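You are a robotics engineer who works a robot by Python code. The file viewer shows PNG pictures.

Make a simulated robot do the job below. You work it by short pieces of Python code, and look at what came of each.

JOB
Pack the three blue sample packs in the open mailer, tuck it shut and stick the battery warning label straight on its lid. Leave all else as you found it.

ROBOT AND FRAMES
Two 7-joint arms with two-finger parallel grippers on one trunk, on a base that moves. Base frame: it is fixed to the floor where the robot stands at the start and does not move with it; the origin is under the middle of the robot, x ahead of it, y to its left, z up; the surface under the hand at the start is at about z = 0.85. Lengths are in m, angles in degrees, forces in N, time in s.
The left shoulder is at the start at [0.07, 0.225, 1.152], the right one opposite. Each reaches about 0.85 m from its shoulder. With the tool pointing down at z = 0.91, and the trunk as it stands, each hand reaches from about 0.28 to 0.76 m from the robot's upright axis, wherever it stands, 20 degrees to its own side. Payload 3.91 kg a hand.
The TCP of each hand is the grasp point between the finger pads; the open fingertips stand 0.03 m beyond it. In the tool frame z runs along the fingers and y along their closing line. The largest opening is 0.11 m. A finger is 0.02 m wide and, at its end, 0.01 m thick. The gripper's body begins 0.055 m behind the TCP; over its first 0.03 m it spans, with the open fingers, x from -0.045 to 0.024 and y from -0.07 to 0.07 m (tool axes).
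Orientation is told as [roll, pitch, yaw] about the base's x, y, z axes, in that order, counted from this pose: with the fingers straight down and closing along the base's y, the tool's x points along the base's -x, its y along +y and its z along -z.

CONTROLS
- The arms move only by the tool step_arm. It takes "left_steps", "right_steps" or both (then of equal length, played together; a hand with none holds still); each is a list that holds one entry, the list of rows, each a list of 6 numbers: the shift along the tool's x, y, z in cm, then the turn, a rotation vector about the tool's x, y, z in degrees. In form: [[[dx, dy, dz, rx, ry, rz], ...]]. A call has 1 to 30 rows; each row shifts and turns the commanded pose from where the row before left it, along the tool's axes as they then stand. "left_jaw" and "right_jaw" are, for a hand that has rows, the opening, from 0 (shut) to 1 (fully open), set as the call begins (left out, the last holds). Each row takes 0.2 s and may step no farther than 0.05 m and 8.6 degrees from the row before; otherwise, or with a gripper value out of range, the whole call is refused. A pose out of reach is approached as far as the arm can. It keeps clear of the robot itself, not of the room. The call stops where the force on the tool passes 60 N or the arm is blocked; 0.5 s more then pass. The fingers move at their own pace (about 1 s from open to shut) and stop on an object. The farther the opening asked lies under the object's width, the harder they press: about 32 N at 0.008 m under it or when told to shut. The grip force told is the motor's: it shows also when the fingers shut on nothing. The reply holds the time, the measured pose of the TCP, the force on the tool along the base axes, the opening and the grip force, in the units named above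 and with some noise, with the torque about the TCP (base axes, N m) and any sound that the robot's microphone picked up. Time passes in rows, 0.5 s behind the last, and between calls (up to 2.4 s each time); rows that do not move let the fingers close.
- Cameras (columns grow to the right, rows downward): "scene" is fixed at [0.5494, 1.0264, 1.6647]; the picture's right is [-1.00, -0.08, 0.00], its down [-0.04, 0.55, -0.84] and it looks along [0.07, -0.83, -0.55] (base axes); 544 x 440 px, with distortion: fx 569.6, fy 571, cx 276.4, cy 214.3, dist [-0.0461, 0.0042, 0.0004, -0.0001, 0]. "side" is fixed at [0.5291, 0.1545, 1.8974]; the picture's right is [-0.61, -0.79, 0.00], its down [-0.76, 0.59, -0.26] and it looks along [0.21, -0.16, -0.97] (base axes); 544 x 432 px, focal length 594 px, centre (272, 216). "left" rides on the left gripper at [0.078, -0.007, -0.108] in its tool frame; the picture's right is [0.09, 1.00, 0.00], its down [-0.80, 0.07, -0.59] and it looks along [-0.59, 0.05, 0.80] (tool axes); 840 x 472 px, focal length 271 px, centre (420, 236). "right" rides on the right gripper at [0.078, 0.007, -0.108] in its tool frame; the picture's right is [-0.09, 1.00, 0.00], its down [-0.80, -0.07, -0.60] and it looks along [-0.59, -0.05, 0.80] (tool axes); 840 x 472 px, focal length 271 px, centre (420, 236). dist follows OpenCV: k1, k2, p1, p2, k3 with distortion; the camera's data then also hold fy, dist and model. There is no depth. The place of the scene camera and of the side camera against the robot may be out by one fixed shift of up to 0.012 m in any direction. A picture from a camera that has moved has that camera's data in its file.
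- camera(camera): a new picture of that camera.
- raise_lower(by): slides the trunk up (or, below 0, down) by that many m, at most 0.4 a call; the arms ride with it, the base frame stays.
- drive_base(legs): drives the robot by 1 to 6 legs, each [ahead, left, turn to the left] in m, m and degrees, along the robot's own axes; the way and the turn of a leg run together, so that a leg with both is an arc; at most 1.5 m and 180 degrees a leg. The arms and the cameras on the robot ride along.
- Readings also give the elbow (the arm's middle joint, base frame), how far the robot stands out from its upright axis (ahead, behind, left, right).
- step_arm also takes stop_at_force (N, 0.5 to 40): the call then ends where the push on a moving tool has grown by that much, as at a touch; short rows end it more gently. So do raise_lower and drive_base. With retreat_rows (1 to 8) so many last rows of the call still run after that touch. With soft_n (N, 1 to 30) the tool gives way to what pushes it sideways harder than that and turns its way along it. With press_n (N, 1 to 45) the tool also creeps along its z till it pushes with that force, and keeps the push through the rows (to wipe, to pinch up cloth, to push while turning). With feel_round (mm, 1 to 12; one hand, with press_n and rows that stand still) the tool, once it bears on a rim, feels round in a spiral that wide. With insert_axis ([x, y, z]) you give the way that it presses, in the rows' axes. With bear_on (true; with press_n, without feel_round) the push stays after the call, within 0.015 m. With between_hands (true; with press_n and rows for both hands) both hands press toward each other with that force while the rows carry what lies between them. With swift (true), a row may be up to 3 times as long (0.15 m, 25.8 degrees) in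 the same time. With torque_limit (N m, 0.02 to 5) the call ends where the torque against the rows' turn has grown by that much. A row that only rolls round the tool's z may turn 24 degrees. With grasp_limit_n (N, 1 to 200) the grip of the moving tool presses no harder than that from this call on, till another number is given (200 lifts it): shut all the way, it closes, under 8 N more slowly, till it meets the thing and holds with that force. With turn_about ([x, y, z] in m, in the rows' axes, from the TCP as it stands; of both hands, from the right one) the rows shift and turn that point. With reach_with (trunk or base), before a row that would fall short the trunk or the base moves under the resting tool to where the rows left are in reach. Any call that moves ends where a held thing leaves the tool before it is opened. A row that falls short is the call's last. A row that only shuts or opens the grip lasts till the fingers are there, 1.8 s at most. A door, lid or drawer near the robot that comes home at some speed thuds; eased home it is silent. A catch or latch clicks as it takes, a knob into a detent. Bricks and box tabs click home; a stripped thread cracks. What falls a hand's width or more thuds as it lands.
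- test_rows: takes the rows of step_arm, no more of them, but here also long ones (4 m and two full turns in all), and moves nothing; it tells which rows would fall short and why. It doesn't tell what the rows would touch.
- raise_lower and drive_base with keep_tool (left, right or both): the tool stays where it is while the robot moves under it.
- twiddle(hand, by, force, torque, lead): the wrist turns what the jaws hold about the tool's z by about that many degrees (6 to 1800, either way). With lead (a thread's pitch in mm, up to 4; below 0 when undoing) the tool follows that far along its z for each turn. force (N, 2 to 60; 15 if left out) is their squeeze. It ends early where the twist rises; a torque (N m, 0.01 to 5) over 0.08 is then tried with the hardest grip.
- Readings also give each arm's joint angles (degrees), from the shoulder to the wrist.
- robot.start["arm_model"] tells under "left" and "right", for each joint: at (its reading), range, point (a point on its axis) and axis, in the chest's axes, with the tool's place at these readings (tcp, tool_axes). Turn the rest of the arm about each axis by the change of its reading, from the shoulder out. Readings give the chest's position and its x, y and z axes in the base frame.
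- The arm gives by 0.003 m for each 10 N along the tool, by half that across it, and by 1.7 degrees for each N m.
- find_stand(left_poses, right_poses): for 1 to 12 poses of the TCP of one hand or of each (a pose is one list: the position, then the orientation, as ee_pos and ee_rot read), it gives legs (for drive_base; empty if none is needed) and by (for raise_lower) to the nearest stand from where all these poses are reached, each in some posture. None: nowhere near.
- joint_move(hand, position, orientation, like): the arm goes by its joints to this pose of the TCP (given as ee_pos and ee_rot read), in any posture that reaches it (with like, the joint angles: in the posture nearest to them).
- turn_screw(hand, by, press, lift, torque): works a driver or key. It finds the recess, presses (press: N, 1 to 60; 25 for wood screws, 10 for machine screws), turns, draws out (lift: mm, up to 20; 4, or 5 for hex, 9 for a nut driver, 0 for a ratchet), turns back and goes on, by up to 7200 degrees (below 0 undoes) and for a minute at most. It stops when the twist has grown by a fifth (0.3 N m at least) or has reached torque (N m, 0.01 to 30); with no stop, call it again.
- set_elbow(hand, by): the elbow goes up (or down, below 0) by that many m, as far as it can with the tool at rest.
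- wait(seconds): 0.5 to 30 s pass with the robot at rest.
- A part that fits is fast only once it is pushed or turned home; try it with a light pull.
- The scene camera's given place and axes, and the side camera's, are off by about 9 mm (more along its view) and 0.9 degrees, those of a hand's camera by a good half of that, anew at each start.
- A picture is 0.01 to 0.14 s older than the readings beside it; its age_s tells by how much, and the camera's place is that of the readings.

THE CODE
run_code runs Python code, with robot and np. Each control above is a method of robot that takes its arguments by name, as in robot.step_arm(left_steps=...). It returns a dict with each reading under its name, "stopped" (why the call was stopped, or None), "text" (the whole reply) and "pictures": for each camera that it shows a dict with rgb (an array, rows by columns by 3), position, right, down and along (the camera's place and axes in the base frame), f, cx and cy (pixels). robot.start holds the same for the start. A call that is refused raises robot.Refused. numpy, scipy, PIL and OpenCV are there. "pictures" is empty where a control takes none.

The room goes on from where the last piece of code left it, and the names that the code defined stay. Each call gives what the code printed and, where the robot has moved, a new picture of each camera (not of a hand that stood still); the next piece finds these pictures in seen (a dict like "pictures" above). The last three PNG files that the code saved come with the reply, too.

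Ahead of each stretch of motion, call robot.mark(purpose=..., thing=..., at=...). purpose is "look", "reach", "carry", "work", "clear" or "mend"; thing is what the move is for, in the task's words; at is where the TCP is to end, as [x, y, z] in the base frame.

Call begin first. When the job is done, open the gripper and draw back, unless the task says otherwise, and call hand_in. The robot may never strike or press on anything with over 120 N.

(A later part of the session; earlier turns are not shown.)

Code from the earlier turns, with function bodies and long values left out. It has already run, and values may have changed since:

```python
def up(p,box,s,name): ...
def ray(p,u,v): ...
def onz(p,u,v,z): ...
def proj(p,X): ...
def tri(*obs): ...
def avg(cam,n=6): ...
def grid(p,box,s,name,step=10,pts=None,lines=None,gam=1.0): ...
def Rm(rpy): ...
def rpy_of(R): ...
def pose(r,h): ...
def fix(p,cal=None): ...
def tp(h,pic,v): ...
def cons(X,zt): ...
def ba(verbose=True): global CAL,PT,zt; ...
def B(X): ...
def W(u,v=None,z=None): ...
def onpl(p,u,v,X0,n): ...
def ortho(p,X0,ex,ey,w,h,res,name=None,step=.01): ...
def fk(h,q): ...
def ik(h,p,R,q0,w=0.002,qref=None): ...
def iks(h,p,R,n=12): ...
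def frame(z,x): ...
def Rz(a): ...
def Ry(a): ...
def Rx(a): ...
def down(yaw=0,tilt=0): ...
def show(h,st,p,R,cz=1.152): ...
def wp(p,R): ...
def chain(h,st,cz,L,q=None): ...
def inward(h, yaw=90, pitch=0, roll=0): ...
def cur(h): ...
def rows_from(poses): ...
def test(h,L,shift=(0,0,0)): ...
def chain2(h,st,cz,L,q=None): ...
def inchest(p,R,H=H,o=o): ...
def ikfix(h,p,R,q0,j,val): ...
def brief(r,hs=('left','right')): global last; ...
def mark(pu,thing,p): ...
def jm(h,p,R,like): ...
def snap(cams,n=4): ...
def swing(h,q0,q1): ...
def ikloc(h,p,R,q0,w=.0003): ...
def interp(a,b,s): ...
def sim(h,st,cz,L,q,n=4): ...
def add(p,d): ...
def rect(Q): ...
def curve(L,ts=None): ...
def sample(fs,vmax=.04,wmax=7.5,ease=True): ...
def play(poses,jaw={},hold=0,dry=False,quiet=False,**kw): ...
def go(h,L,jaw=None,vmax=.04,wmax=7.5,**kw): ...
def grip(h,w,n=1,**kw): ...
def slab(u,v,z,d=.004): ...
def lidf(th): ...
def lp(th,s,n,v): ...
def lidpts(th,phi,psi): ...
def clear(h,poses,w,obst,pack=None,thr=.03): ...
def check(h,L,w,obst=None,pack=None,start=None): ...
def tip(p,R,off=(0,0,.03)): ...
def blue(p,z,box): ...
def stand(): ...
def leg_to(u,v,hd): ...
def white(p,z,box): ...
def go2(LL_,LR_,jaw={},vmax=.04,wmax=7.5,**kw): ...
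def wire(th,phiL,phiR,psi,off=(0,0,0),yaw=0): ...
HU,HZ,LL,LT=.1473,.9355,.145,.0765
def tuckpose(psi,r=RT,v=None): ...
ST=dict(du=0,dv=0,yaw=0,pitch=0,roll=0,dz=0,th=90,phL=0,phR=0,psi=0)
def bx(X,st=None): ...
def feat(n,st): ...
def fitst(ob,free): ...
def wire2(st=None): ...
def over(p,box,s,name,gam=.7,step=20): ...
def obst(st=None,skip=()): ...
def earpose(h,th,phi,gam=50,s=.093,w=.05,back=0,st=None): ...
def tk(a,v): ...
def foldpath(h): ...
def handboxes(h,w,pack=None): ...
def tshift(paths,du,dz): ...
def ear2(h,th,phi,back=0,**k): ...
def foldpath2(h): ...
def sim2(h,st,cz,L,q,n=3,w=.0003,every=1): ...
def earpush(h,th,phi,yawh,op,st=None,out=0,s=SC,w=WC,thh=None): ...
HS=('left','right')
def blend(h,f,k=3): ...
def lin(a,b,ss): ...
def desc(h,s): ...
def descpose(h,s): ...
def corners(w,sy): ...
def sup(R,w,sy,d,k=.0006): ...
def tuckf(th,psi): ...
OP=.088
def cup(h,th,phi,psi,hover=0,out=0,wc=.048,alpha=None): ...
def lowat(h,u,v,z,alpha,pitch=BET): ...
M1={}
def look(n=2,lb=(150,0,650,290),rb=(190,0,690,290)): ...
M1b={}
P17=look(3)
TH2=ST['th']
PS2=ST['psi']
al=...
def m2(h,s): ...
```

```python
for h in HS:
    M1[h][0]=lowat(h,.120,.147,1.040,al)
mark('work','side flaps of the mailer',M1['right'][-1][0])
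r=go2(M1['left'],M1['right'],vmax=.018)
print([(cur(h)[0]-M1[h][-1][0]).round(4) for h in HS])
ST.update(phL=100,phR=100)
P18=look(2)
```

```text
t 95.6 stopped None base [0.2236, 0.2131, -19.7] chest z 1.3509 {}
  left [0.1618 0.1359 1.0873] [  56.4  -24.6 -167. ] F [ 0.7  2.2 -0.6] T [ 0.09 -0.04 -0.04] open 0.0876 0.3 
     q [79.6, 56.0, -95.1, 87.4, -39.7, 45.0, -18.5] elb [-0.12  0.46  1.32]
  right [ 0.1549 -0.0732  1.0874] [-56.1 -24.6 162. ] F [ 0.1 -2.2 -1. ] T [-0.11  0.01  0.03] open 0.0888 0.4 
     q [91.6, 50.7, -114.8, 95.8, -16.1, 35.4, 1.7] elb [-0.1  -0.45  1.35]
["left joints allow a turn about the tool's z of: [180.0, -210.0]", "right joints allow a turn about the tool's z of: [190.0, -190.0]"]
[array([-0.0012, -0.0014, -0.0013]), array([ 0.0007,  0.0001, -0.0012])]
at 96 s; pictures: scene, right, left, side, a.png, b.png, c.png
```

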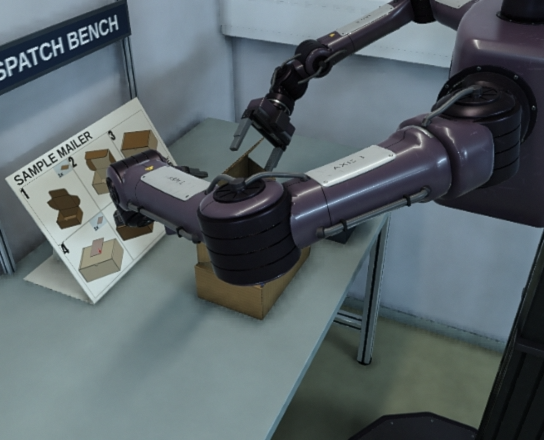

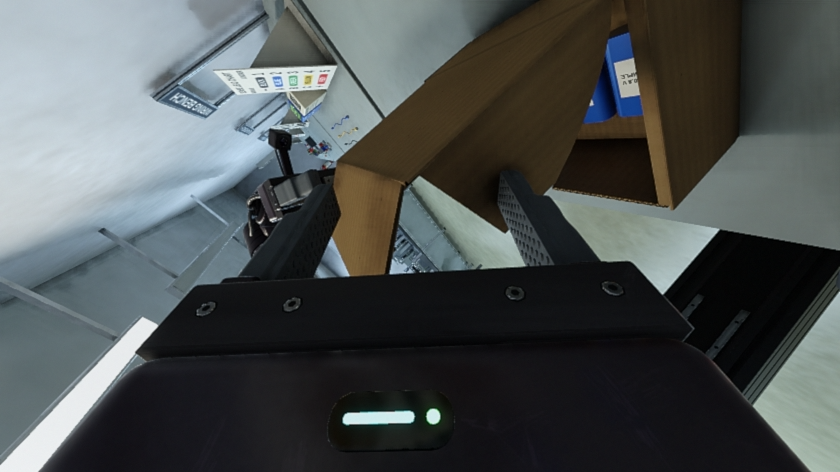

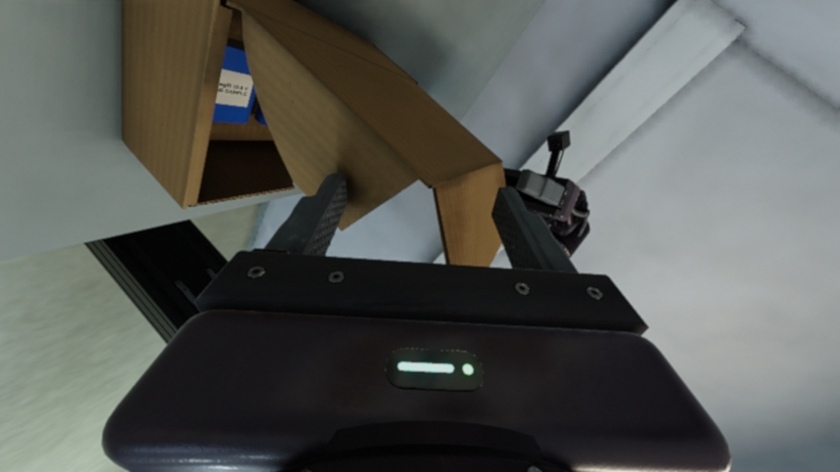

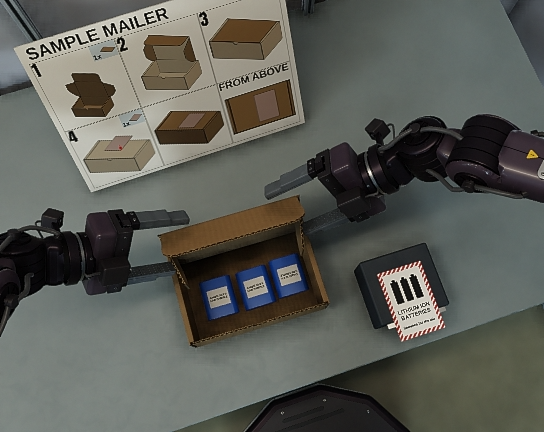

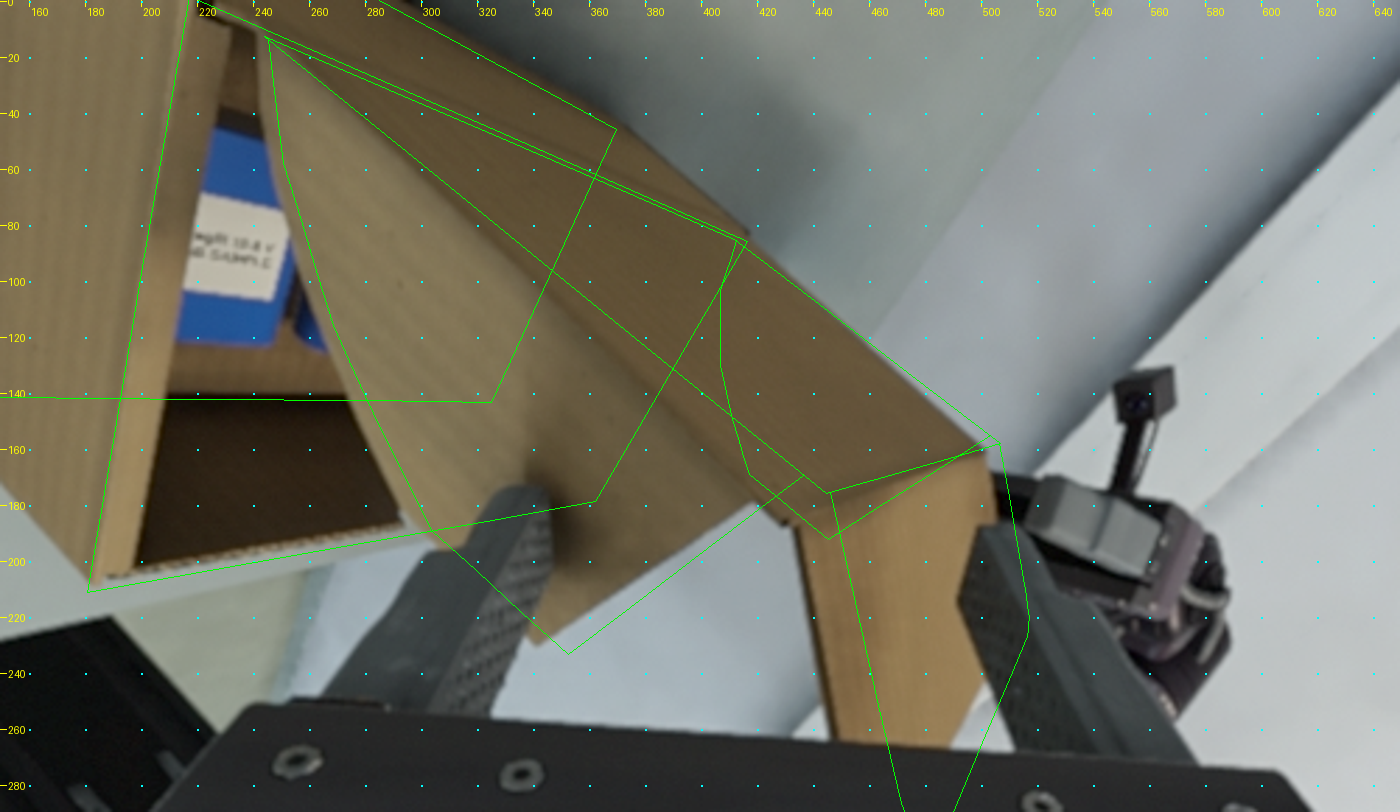

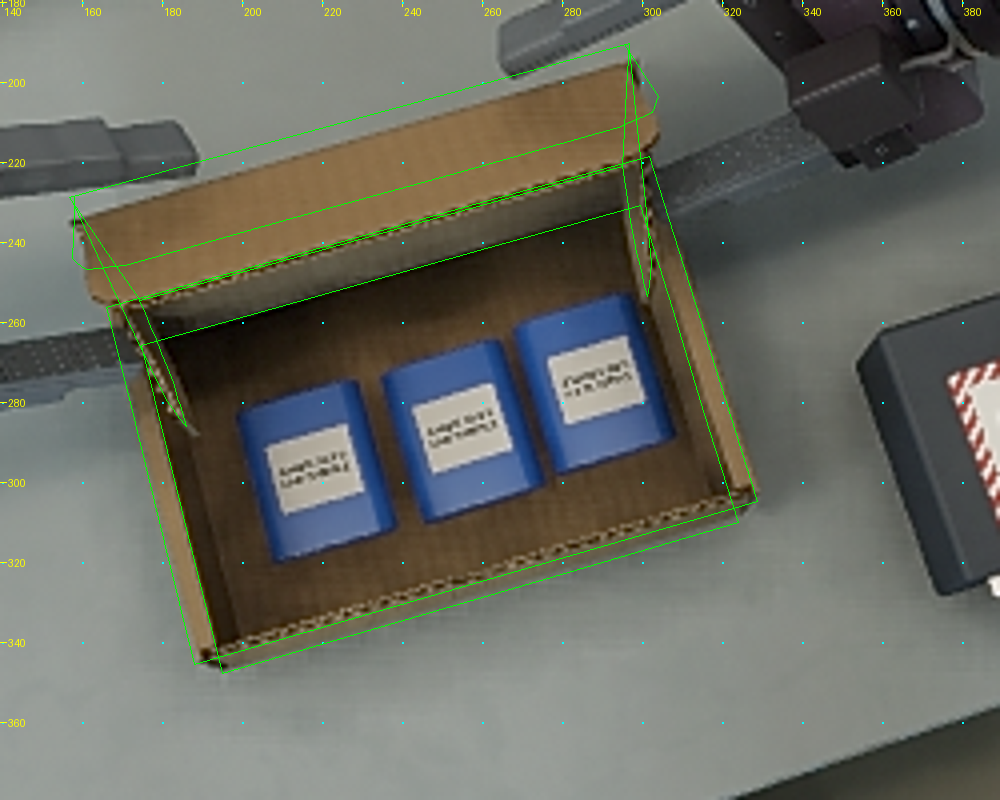

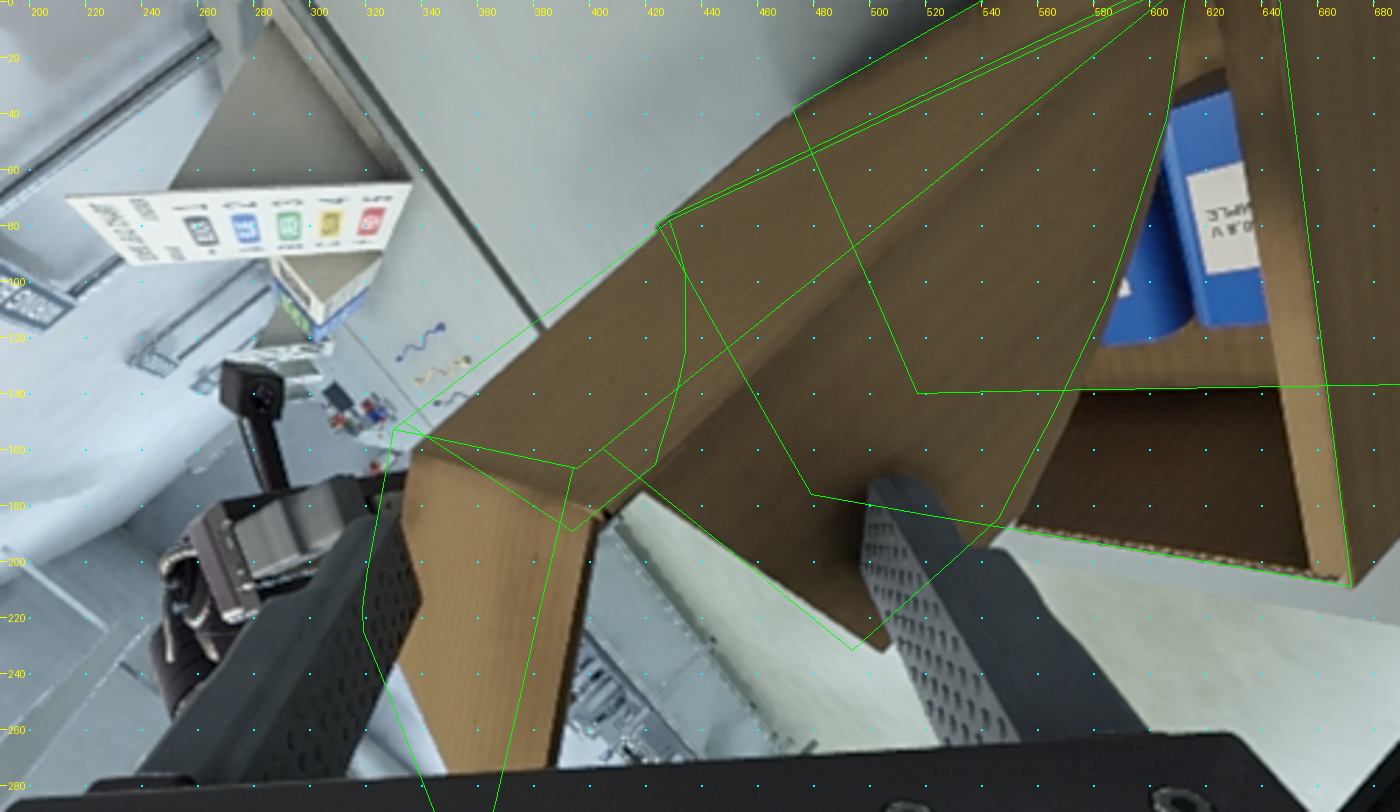

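```python
ST.update(du=.030,dv=.033)
S1=.68
mark('work','lid of the mailer',m2('right',1)[0])
r=play(sample({h:blend(h,lambda s,h=h:m2(h,s*S1)) for h in HS},vmax=.011,wmax=6))
print([(cur(h)[0]-m2(h,S1)[0]).round(4) for h in HS])
ST.update(th=TH2+(44-TH2)*(S1-.1)/.9,psi=PS2+11); print(ST)
P19=look(2)
```

```text
t 97.9 stopped None base [0.2236, 0.2131, -19.7] chest z 1.3504 {}
  left [0.1023 0.1384 1.0461] [ 60.   -2.  178.9] F [-0.7  1.3  2. ] T [0.04 0.   0.02] open 0.0879 0.3 
     q [76.0, 62.9, -100.5, 97.8, -31.2, 40.1, -45.0] elb [-0.15  0.48  1.31]
  right [ 0.093  -0.0684  1.0453] [-60.1  -2.  176.5] F [-0.6 -0.5  2.1] T [-0.04  0.06 -0.01] open 0.0888 0.3 
     q [91.2, 54.0, -124.1, 104.9, -7.7, 28.6, -27.0] elb [-0.11 -0.46  1.34]
["left joints allow a turn about the tool's z of: [140.0, -230.0]", "right joints allow a turn about the tool's z of: [210.0, -150.0]"]
[array([-0.0006,  0.0014,  0.0016]), array([-0.0012,  0.0008,  0.0008])]
{'du': 0.03, 'dv': 0.033, 'yaw': -2.3925480574014495, 'pitch': 0, 'roll': 0, 'dz': 0, 'th': 61.44517534742761, 'phL': 100, 'phR': 100, 'psi': 50.56015030660055}
at 98 s; pictures: scene, right, left, side, a.png, b.png, c.png
```

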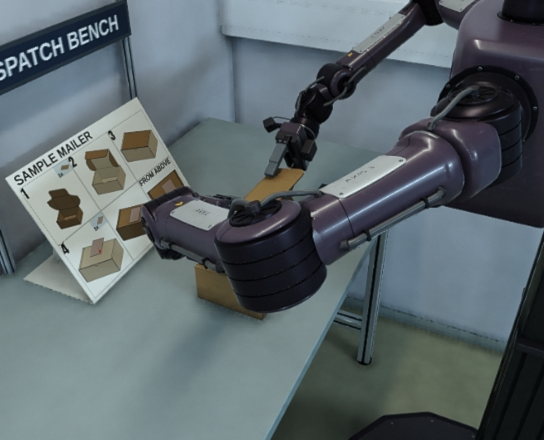

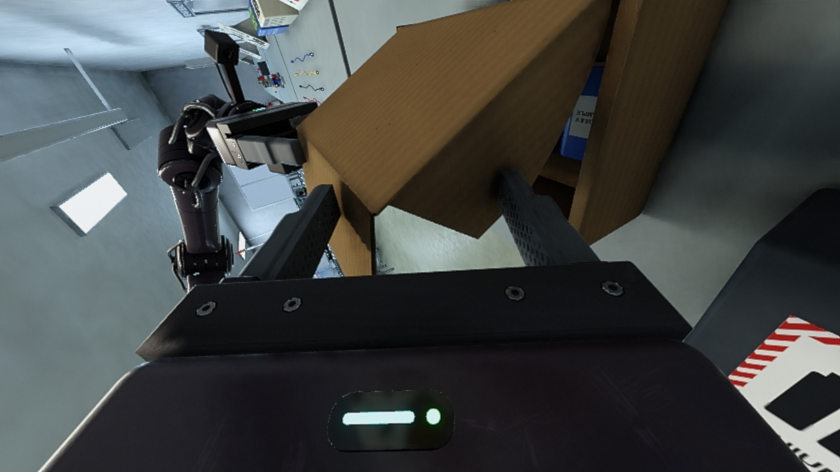

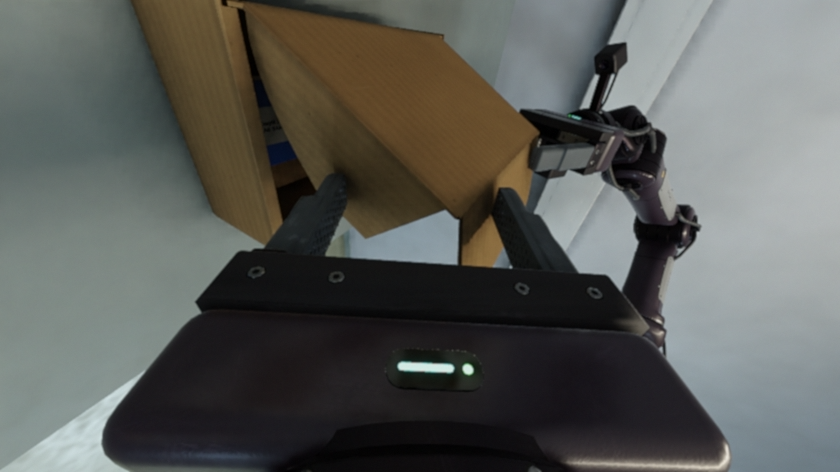

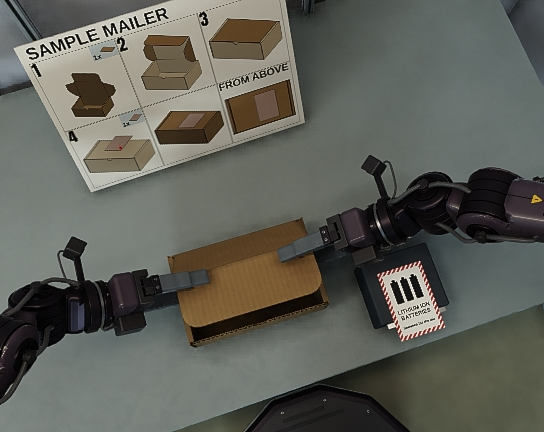

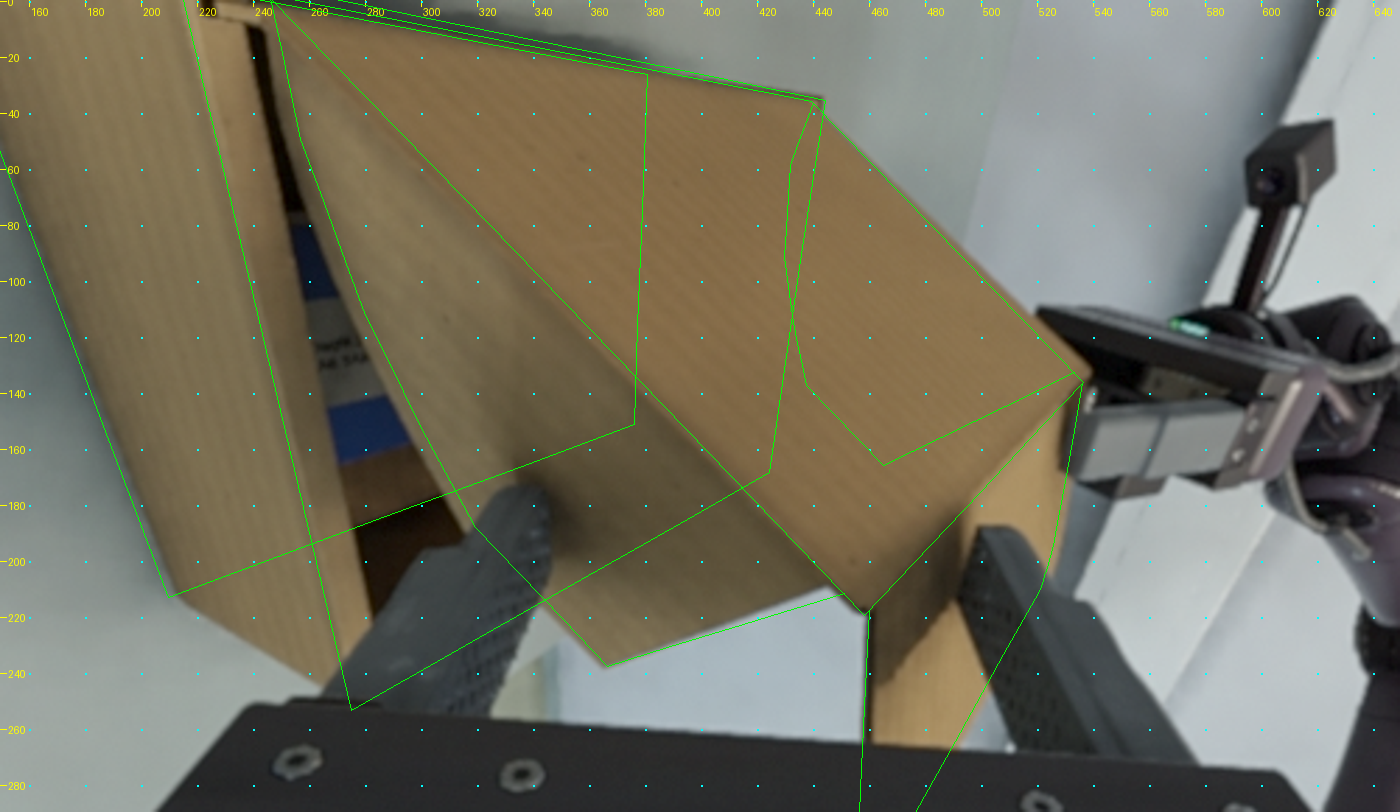

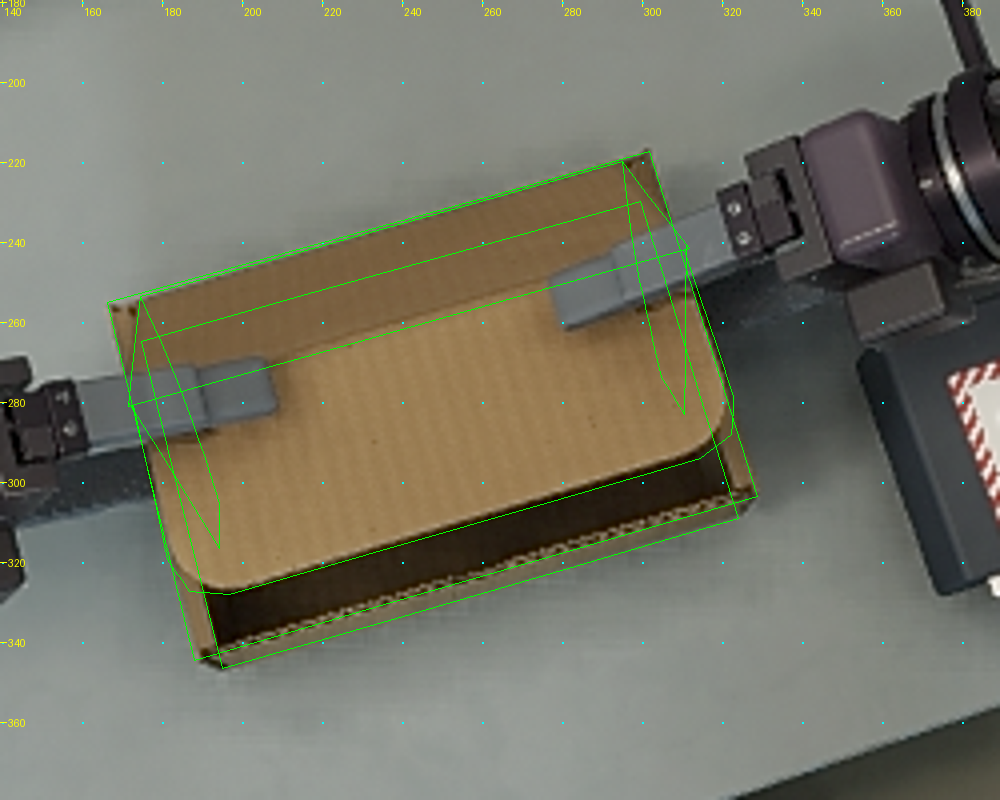

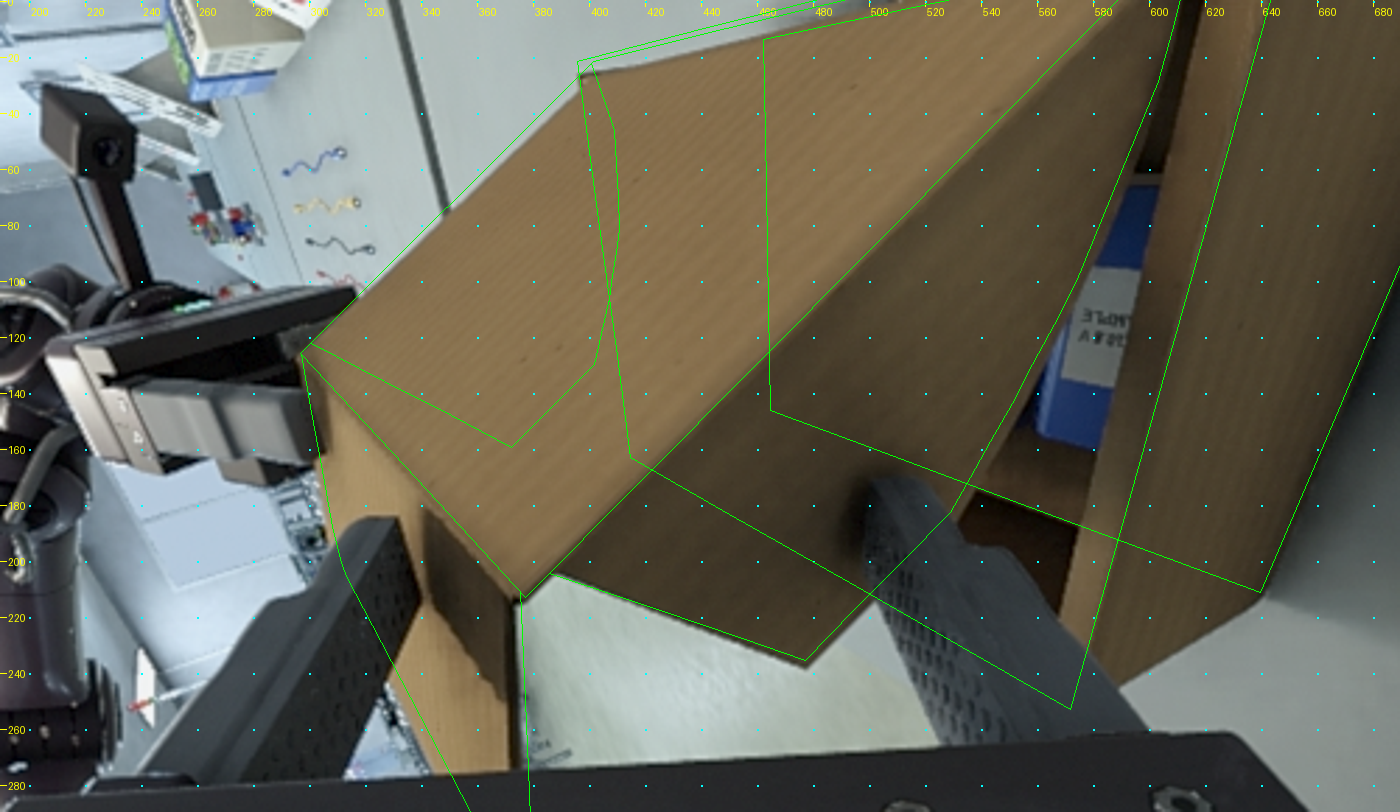

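```python
r=play(sample({h:blend(h,lambda s,h=h:m2(h,S1+s*(1-S1))) for h in HS},vmax=.011,wmax=6),hold=2)
print([(cur(h)[0]-m2(h,1)[0]).round(4) for h in HS])
ST.update(th=44,psi=PS2+11,phL=97,phR=97)
P20=look(3,(100,0,600,290),(240,0,740,290))
```

```text
t 99.6 stopped None base [0.2236, 0.2131, -19.7] chest z 1.3507 {}
  left [0.0786 0.1402 1.016 ] [ 59.4  11.1 170.9] F [-2.2  0.7  3.3] T [-0.05  0.02  0.02] open 0.088 1.0 
     q [74.2, 64.0, -104.6, 99.3, -27.1, 39.0, -62.2] elb [-0.15  0.48  1.3 ]
  right [ 0.0719 -0.0725  1.0155] [ -59.3   11.4 -176.1] F [-0.3 -1.7 -0.1] T [-0.08  0.04 -0.03] open 0.0888 0.6 
     q [86.8, 55.2, -124.6, 106.0, -6.3, 26.3, -46.1] elb [-0.12 -0.46  1.33]
["left joints allow a turn about the tool's z of: [120.0, -250.0]", "right joints allow a turn about the tool's z of: [230.0, -130.0]"]
[array([-0.0011, -0.0014,  0.0005]), array([ 0.0011, -0.0007, -0.    ])]
at 100 s; pictures: scene, right, left, side, a.png, b.png, c.png
```

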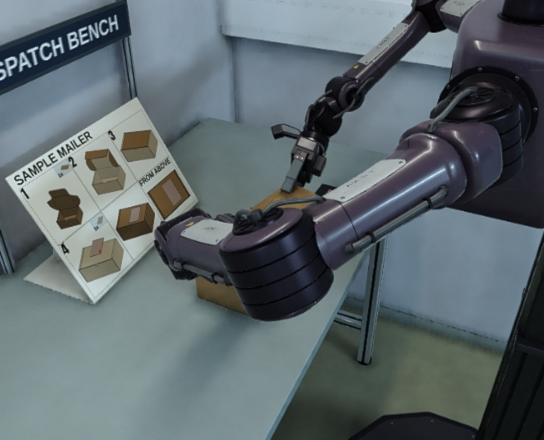

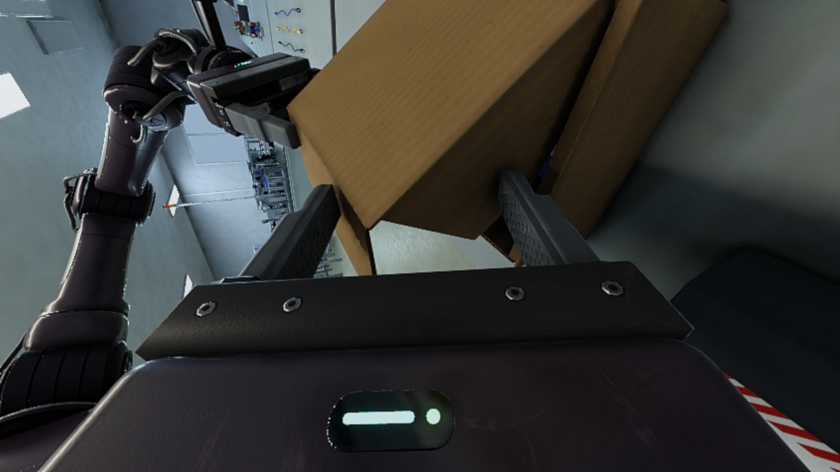

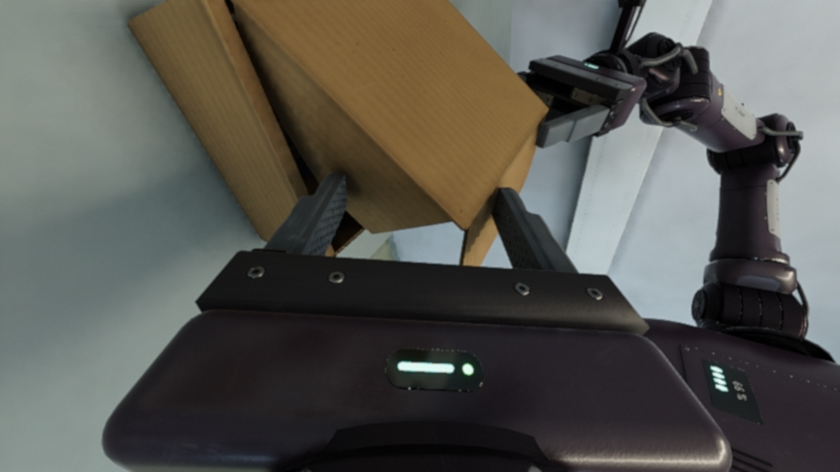

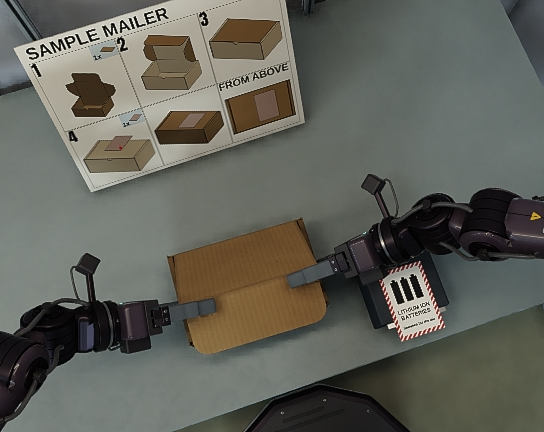

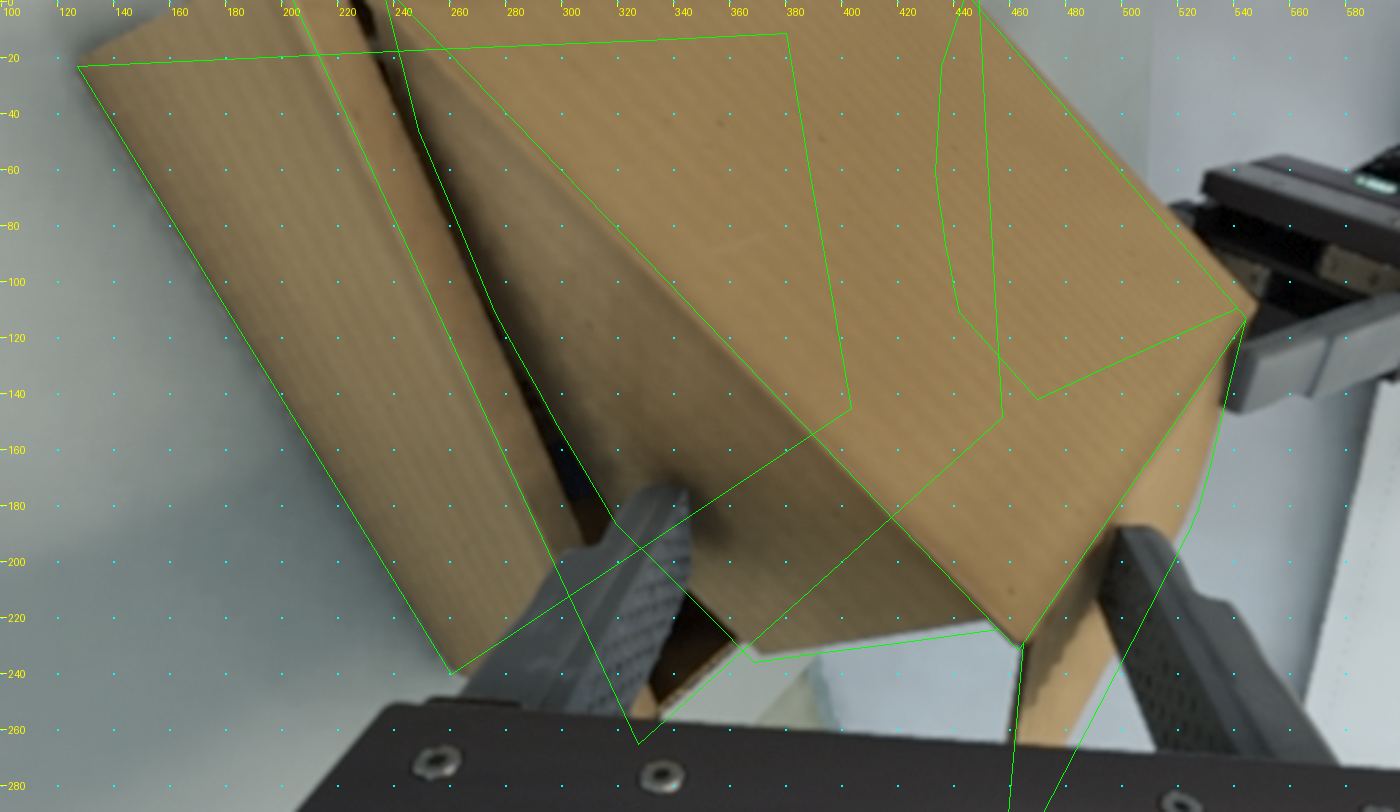

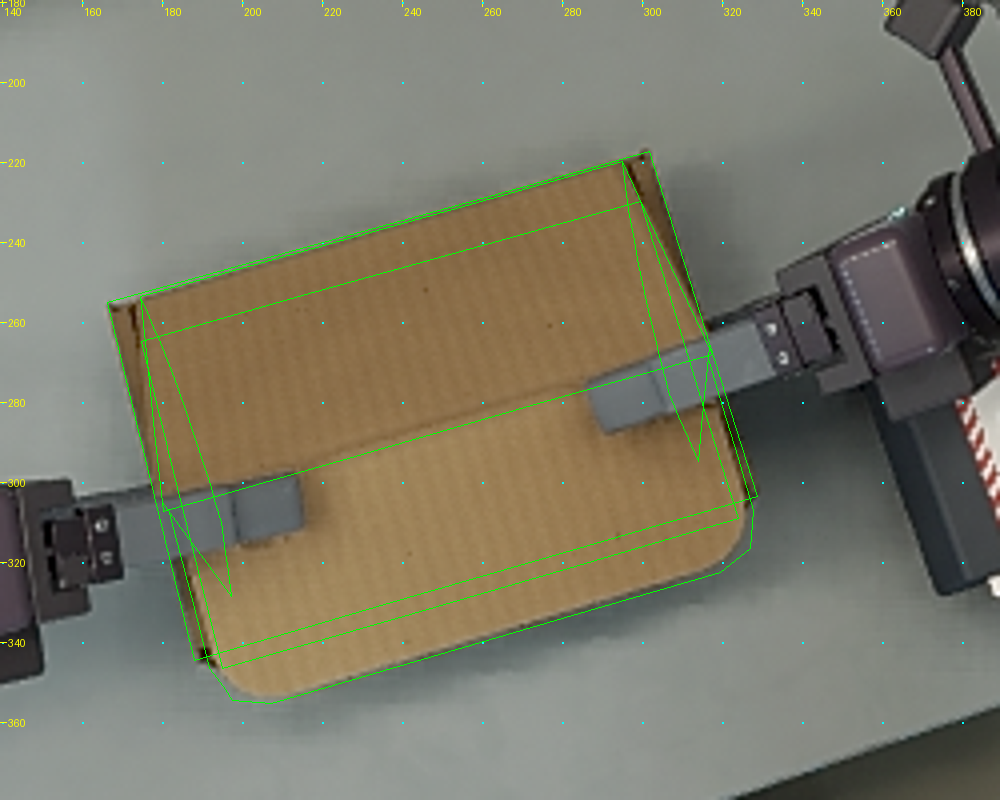

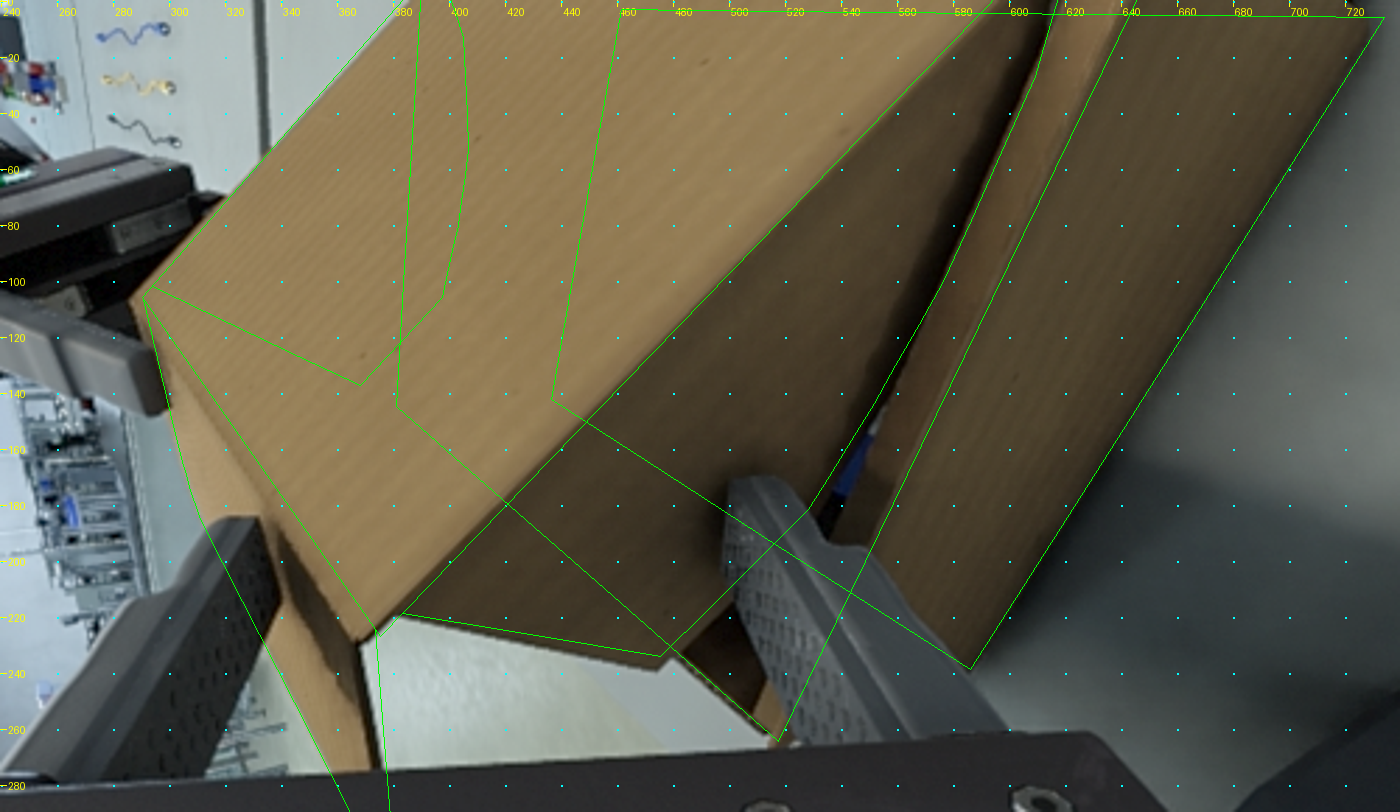

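```python
fitst([(P20['side'],{'lidL':(179,305),'lidR':(316,266),'line:tip':(260,338.5),'btL':(166.5,255.5),'btR':(301,216.5)}),
       (P20['left'],{'earL':(371,233),'lidL':(463,230),'bbL':(127,21),'lidR':(548,108)}),
       (P20['right'],{'earR':(474,239),'lidR':(367,229),'bbR':(729,10),'lidL':(287,107)})],['du','dv','yaw','th','psi'])
CS=np.array([(x,y,.03) for x in(-.01,.01) for y in(-.009,.009)])
def sup2(R,d,k=.0006):
    c=CS@R.T; e=c@d; a=np.exp((e-e.max())/k); return (a/a.sum())@c
RLP=inward('left',90,58,190); RTP=inward('right',55,20,270)
def lidpush(th,s=.105,hover=0,v=.008):
    d,n=lidf(th); return bx(lp(th,s,-.0015-hover,v)-sup2(RLP,n)),Rz(ST['yaw'])@RLP
def tuckpush(th,psi,l=.06,hover=0,v=0):
    t,tn=tuckf(th,psi); return bx(lp(th,LL,0,v)+l*t+(.0015+hover)*tn-sup2(RTP,-tn)),Rz(ST['yaw'])@RTP
TH3,PS3=ST['th'],ST['psi']
p,R=cur('left'); E=lidpush(TH3-.5)
M3=[(p+[0,.03,.05],interp((p,R),E,.12)[1]),(p+[.012,.02,.075],interp((p,R),E,.55)[1]),lidpush(TH3,hover=.022,v=.02),E]
p,R=cur('right'); E=tuckpush(TH3,PS3)
M4=[(p+[0,-.03,.05],interp((p,R),E,.15)[1]),(p+[-.04,-.025,.066],interp((p,R),E,.7)[1]),tuckpush(TH3,42,hover=.012,v=-.012),E]
ob=obst({**ST,'phL':90,'phR':90})
for h,L in(('left',M3),('right',M4)):
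    P_=sample({h:curve([cur(h)]+L)},.022 if h=='left' else .016)[h]; print(h,len(P_))
    for lag in(.15,.75):
        out={}
        for i,q in enumerate(P_[1:-1],1):
            for k,x in clear(h,[q],np.clip(OP-.11*(i*.2-lag),0,OP),ob,thr=.012).items(): out.setdefault(k,[]).append((i,x[0],x[1]))
        print('  ',lag,out)
for th,ps in[(42,75),(38,95),(34.5,110),(26,108)]:
    o=obst({**ST,'phL':90,'phR':90,'th':th,'psi':ps}); print(th,ps,clear('right',[tuckpush(th,ps)],0,o),clear('left',[lidpush(th)],0,o))
seq=[(42,75),(38,95),(34.5,110),(26,108)]
print(tshift({'left':M3+[M3[-1]]*4+[lidpush(t) for t,_ in seq]+[lidpush(0)],'right':[cur('right')]*4+M4+[tuckpush(*a) for a in seq]+[tuckpush(26,108,hover=.03)]},0,0))
```

```text
{'du': 0.0296, 'dv': 0.0331, 'yaw': -2.9405, 'pitch': 0, 'roll': 0, 'dz': 0, 'th': 45.1359, 'phL': 97, 'phR': 97, 'psi': 54.6321}
[('si', 'lidL', [0.3, 0.9]), ('si', 'lidR', [0.8, 2.0]), ('si', 'line:tip', [0.0, 0.0]), ('si', 'btL', [0.1, -0.8]), ('si', 'btR', [1.5, 1.7]), ('le', 'earL', [-1.3, 3.4]), ('le', 'lidL', [5.1, 0.3]), ('le', 'bbL', [0.5, 0.6]), ('le', 'lidR', [-0.6, 5.9]), ('ri', 'earR', [-2.5, -4.9]), ('ri', 'lidR', [1.0, -2.9]), ('ri', 'bbR', [3.9, -0.2]), ('ri', 'lidL', [-0.2, -3.7])]
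left 20
   0.15 {'lid': [(1, 0.0062, 'tip+'), (2, 0.0098, 'tip+'), (3, 0.0119, 'tip-'), (18, 0.0045, 'tip-')], 'tuck': [(1, 0.0059, 'tip+'), (2, 0.0097, 'tip+')], 'earL': [(1, 0.0002, 'tip-'), (2, 0.0047, 'tip-'), (3, 0.0114, 'tip-')]}
   0.75 {'lid': [(1, 0.0087, 'tip+'), (18, 0.0045, 'tip-')], 'tuck': [(1, 0.0084, 'tip+')], 'earL': [(1, 0.0015, 'tip-'), (2, 0.0116, 'tip-')]}
right 19
   0.15 {'lid': [(1, 0.0035, 'tip-'), (2, 0.0043, 'tip-'), (3, 0.0059, 'tip+'), (4, 0.0085, 'tip+')], 'tuck': [(1, 0.003, 'tip-'), (2, 0.0039, 'tip-'), (3, 0.0077, 'tip-'), (4, 0.0109, 'tip+'), (16, 0.0099, 'tip+'), (17, 0.0036, 'tip+')], 'earR': [(1, 0.0004, 'tip+'), (2, 0.0014, 'tip+'), (3, 0.0049, 'tip+'), (4, 0.0085, 'tip+')]}
   0.75 {'lid': [(1, 0.0061, 'tip-')], 'tuck': [(1, 0.0055, 'tip-'), (16, 0.0099, 'tip+'), (17, 0.0036, 'tip+')], 'earR': [(1, 0.0011, 'tip+'), (2, 0.0081, 'tip+')]}
42 75 {'tuck': (0.0009, 'tip+', 0)} {'lid': (0.0012, 'tip-', 0), 'tuck': (0.0233, 'fin-', 0)}
38 95 {'tuck': (0.0013, 'tip+', 0)} {'lid': (0.0013, 'tip-', 0), 'tuck': (0.0257, 'fin-', 0)}
34.5 110 {'wallF': (0.0203, 'tip+', 0), 'tuck': (0.0015, 'tip+', 0)} {'lid': (0.0013, 'tip-', 0), 'tuck': (0.0276, 'fin-', 0)}
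26 108 {'wallF': (-0.0043, 'tip+', 0), 'tuck': (0.0015, 'tip-', 0)} {'lid': (0.0014, 'tip-', 0)}
every row is in reach
at 100 s; pictures: scene, side
```

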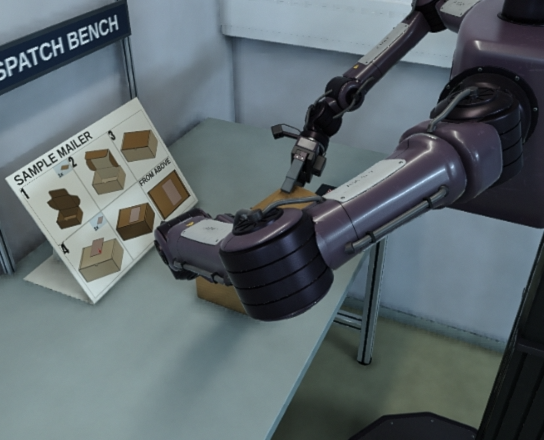

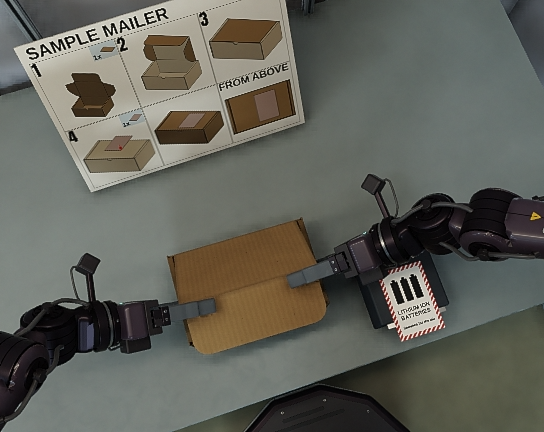

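```python
M3[0]=(M3[0][0]+[0,.012,0],M3[0][1]); M4[0]=(M4[0][0]+[0,-.012,.003],M4[0][1])
mark('reach','lid of the mailer',M3[-1][0])
r=go('left',M3,jaw=0,vmax=.024,hold=1)
print(cur('left')[0]-M3[-1][0]); brief(r,['right'])
ST.update(phL=90,th=44,psi=48)
P21=look(3,(150,0,650,290),(240,0,740,290))
```

```text
t 103.5 stopped None base [0.2236, 0.2131, -19.7] chest z 1.3521 {}
  left [0.1132 0.0461 1.0419] [   6.3  -31.5 -104.8] F [0.6 1.3 1.3] T [-0.01 -0.05 -0.01] open 0.0001 17.1 
     q [81.8, 42.1, -94.3, 99.1, -55.1, 11.1, 44.8] elb [-0.06  0.41  1.32]
["left joints allow a turn about the tool's z of: [240.0, -140.0]"]
[ 0.0022 -0.0008  0.0001]
t 103.5 stopped None base [0.2236, 0.2131, -19.7] chest z 1.3521 {}
  right [ 0.0719 -0.073   1.0153] [ -59.4   11.4 -176.1] F [-1.3 -1.2  1.9] T [ 0.   -0.04  0.  ] open 0.0892 1.2 
     q [86.6, 55.2, -124.6, 106.0, -6.1, 26.3, -46.2] elb [-0.12 -0.46  1.33]
at 104 s; pictures: scene, left, side, a.png, b.png, c.png
```

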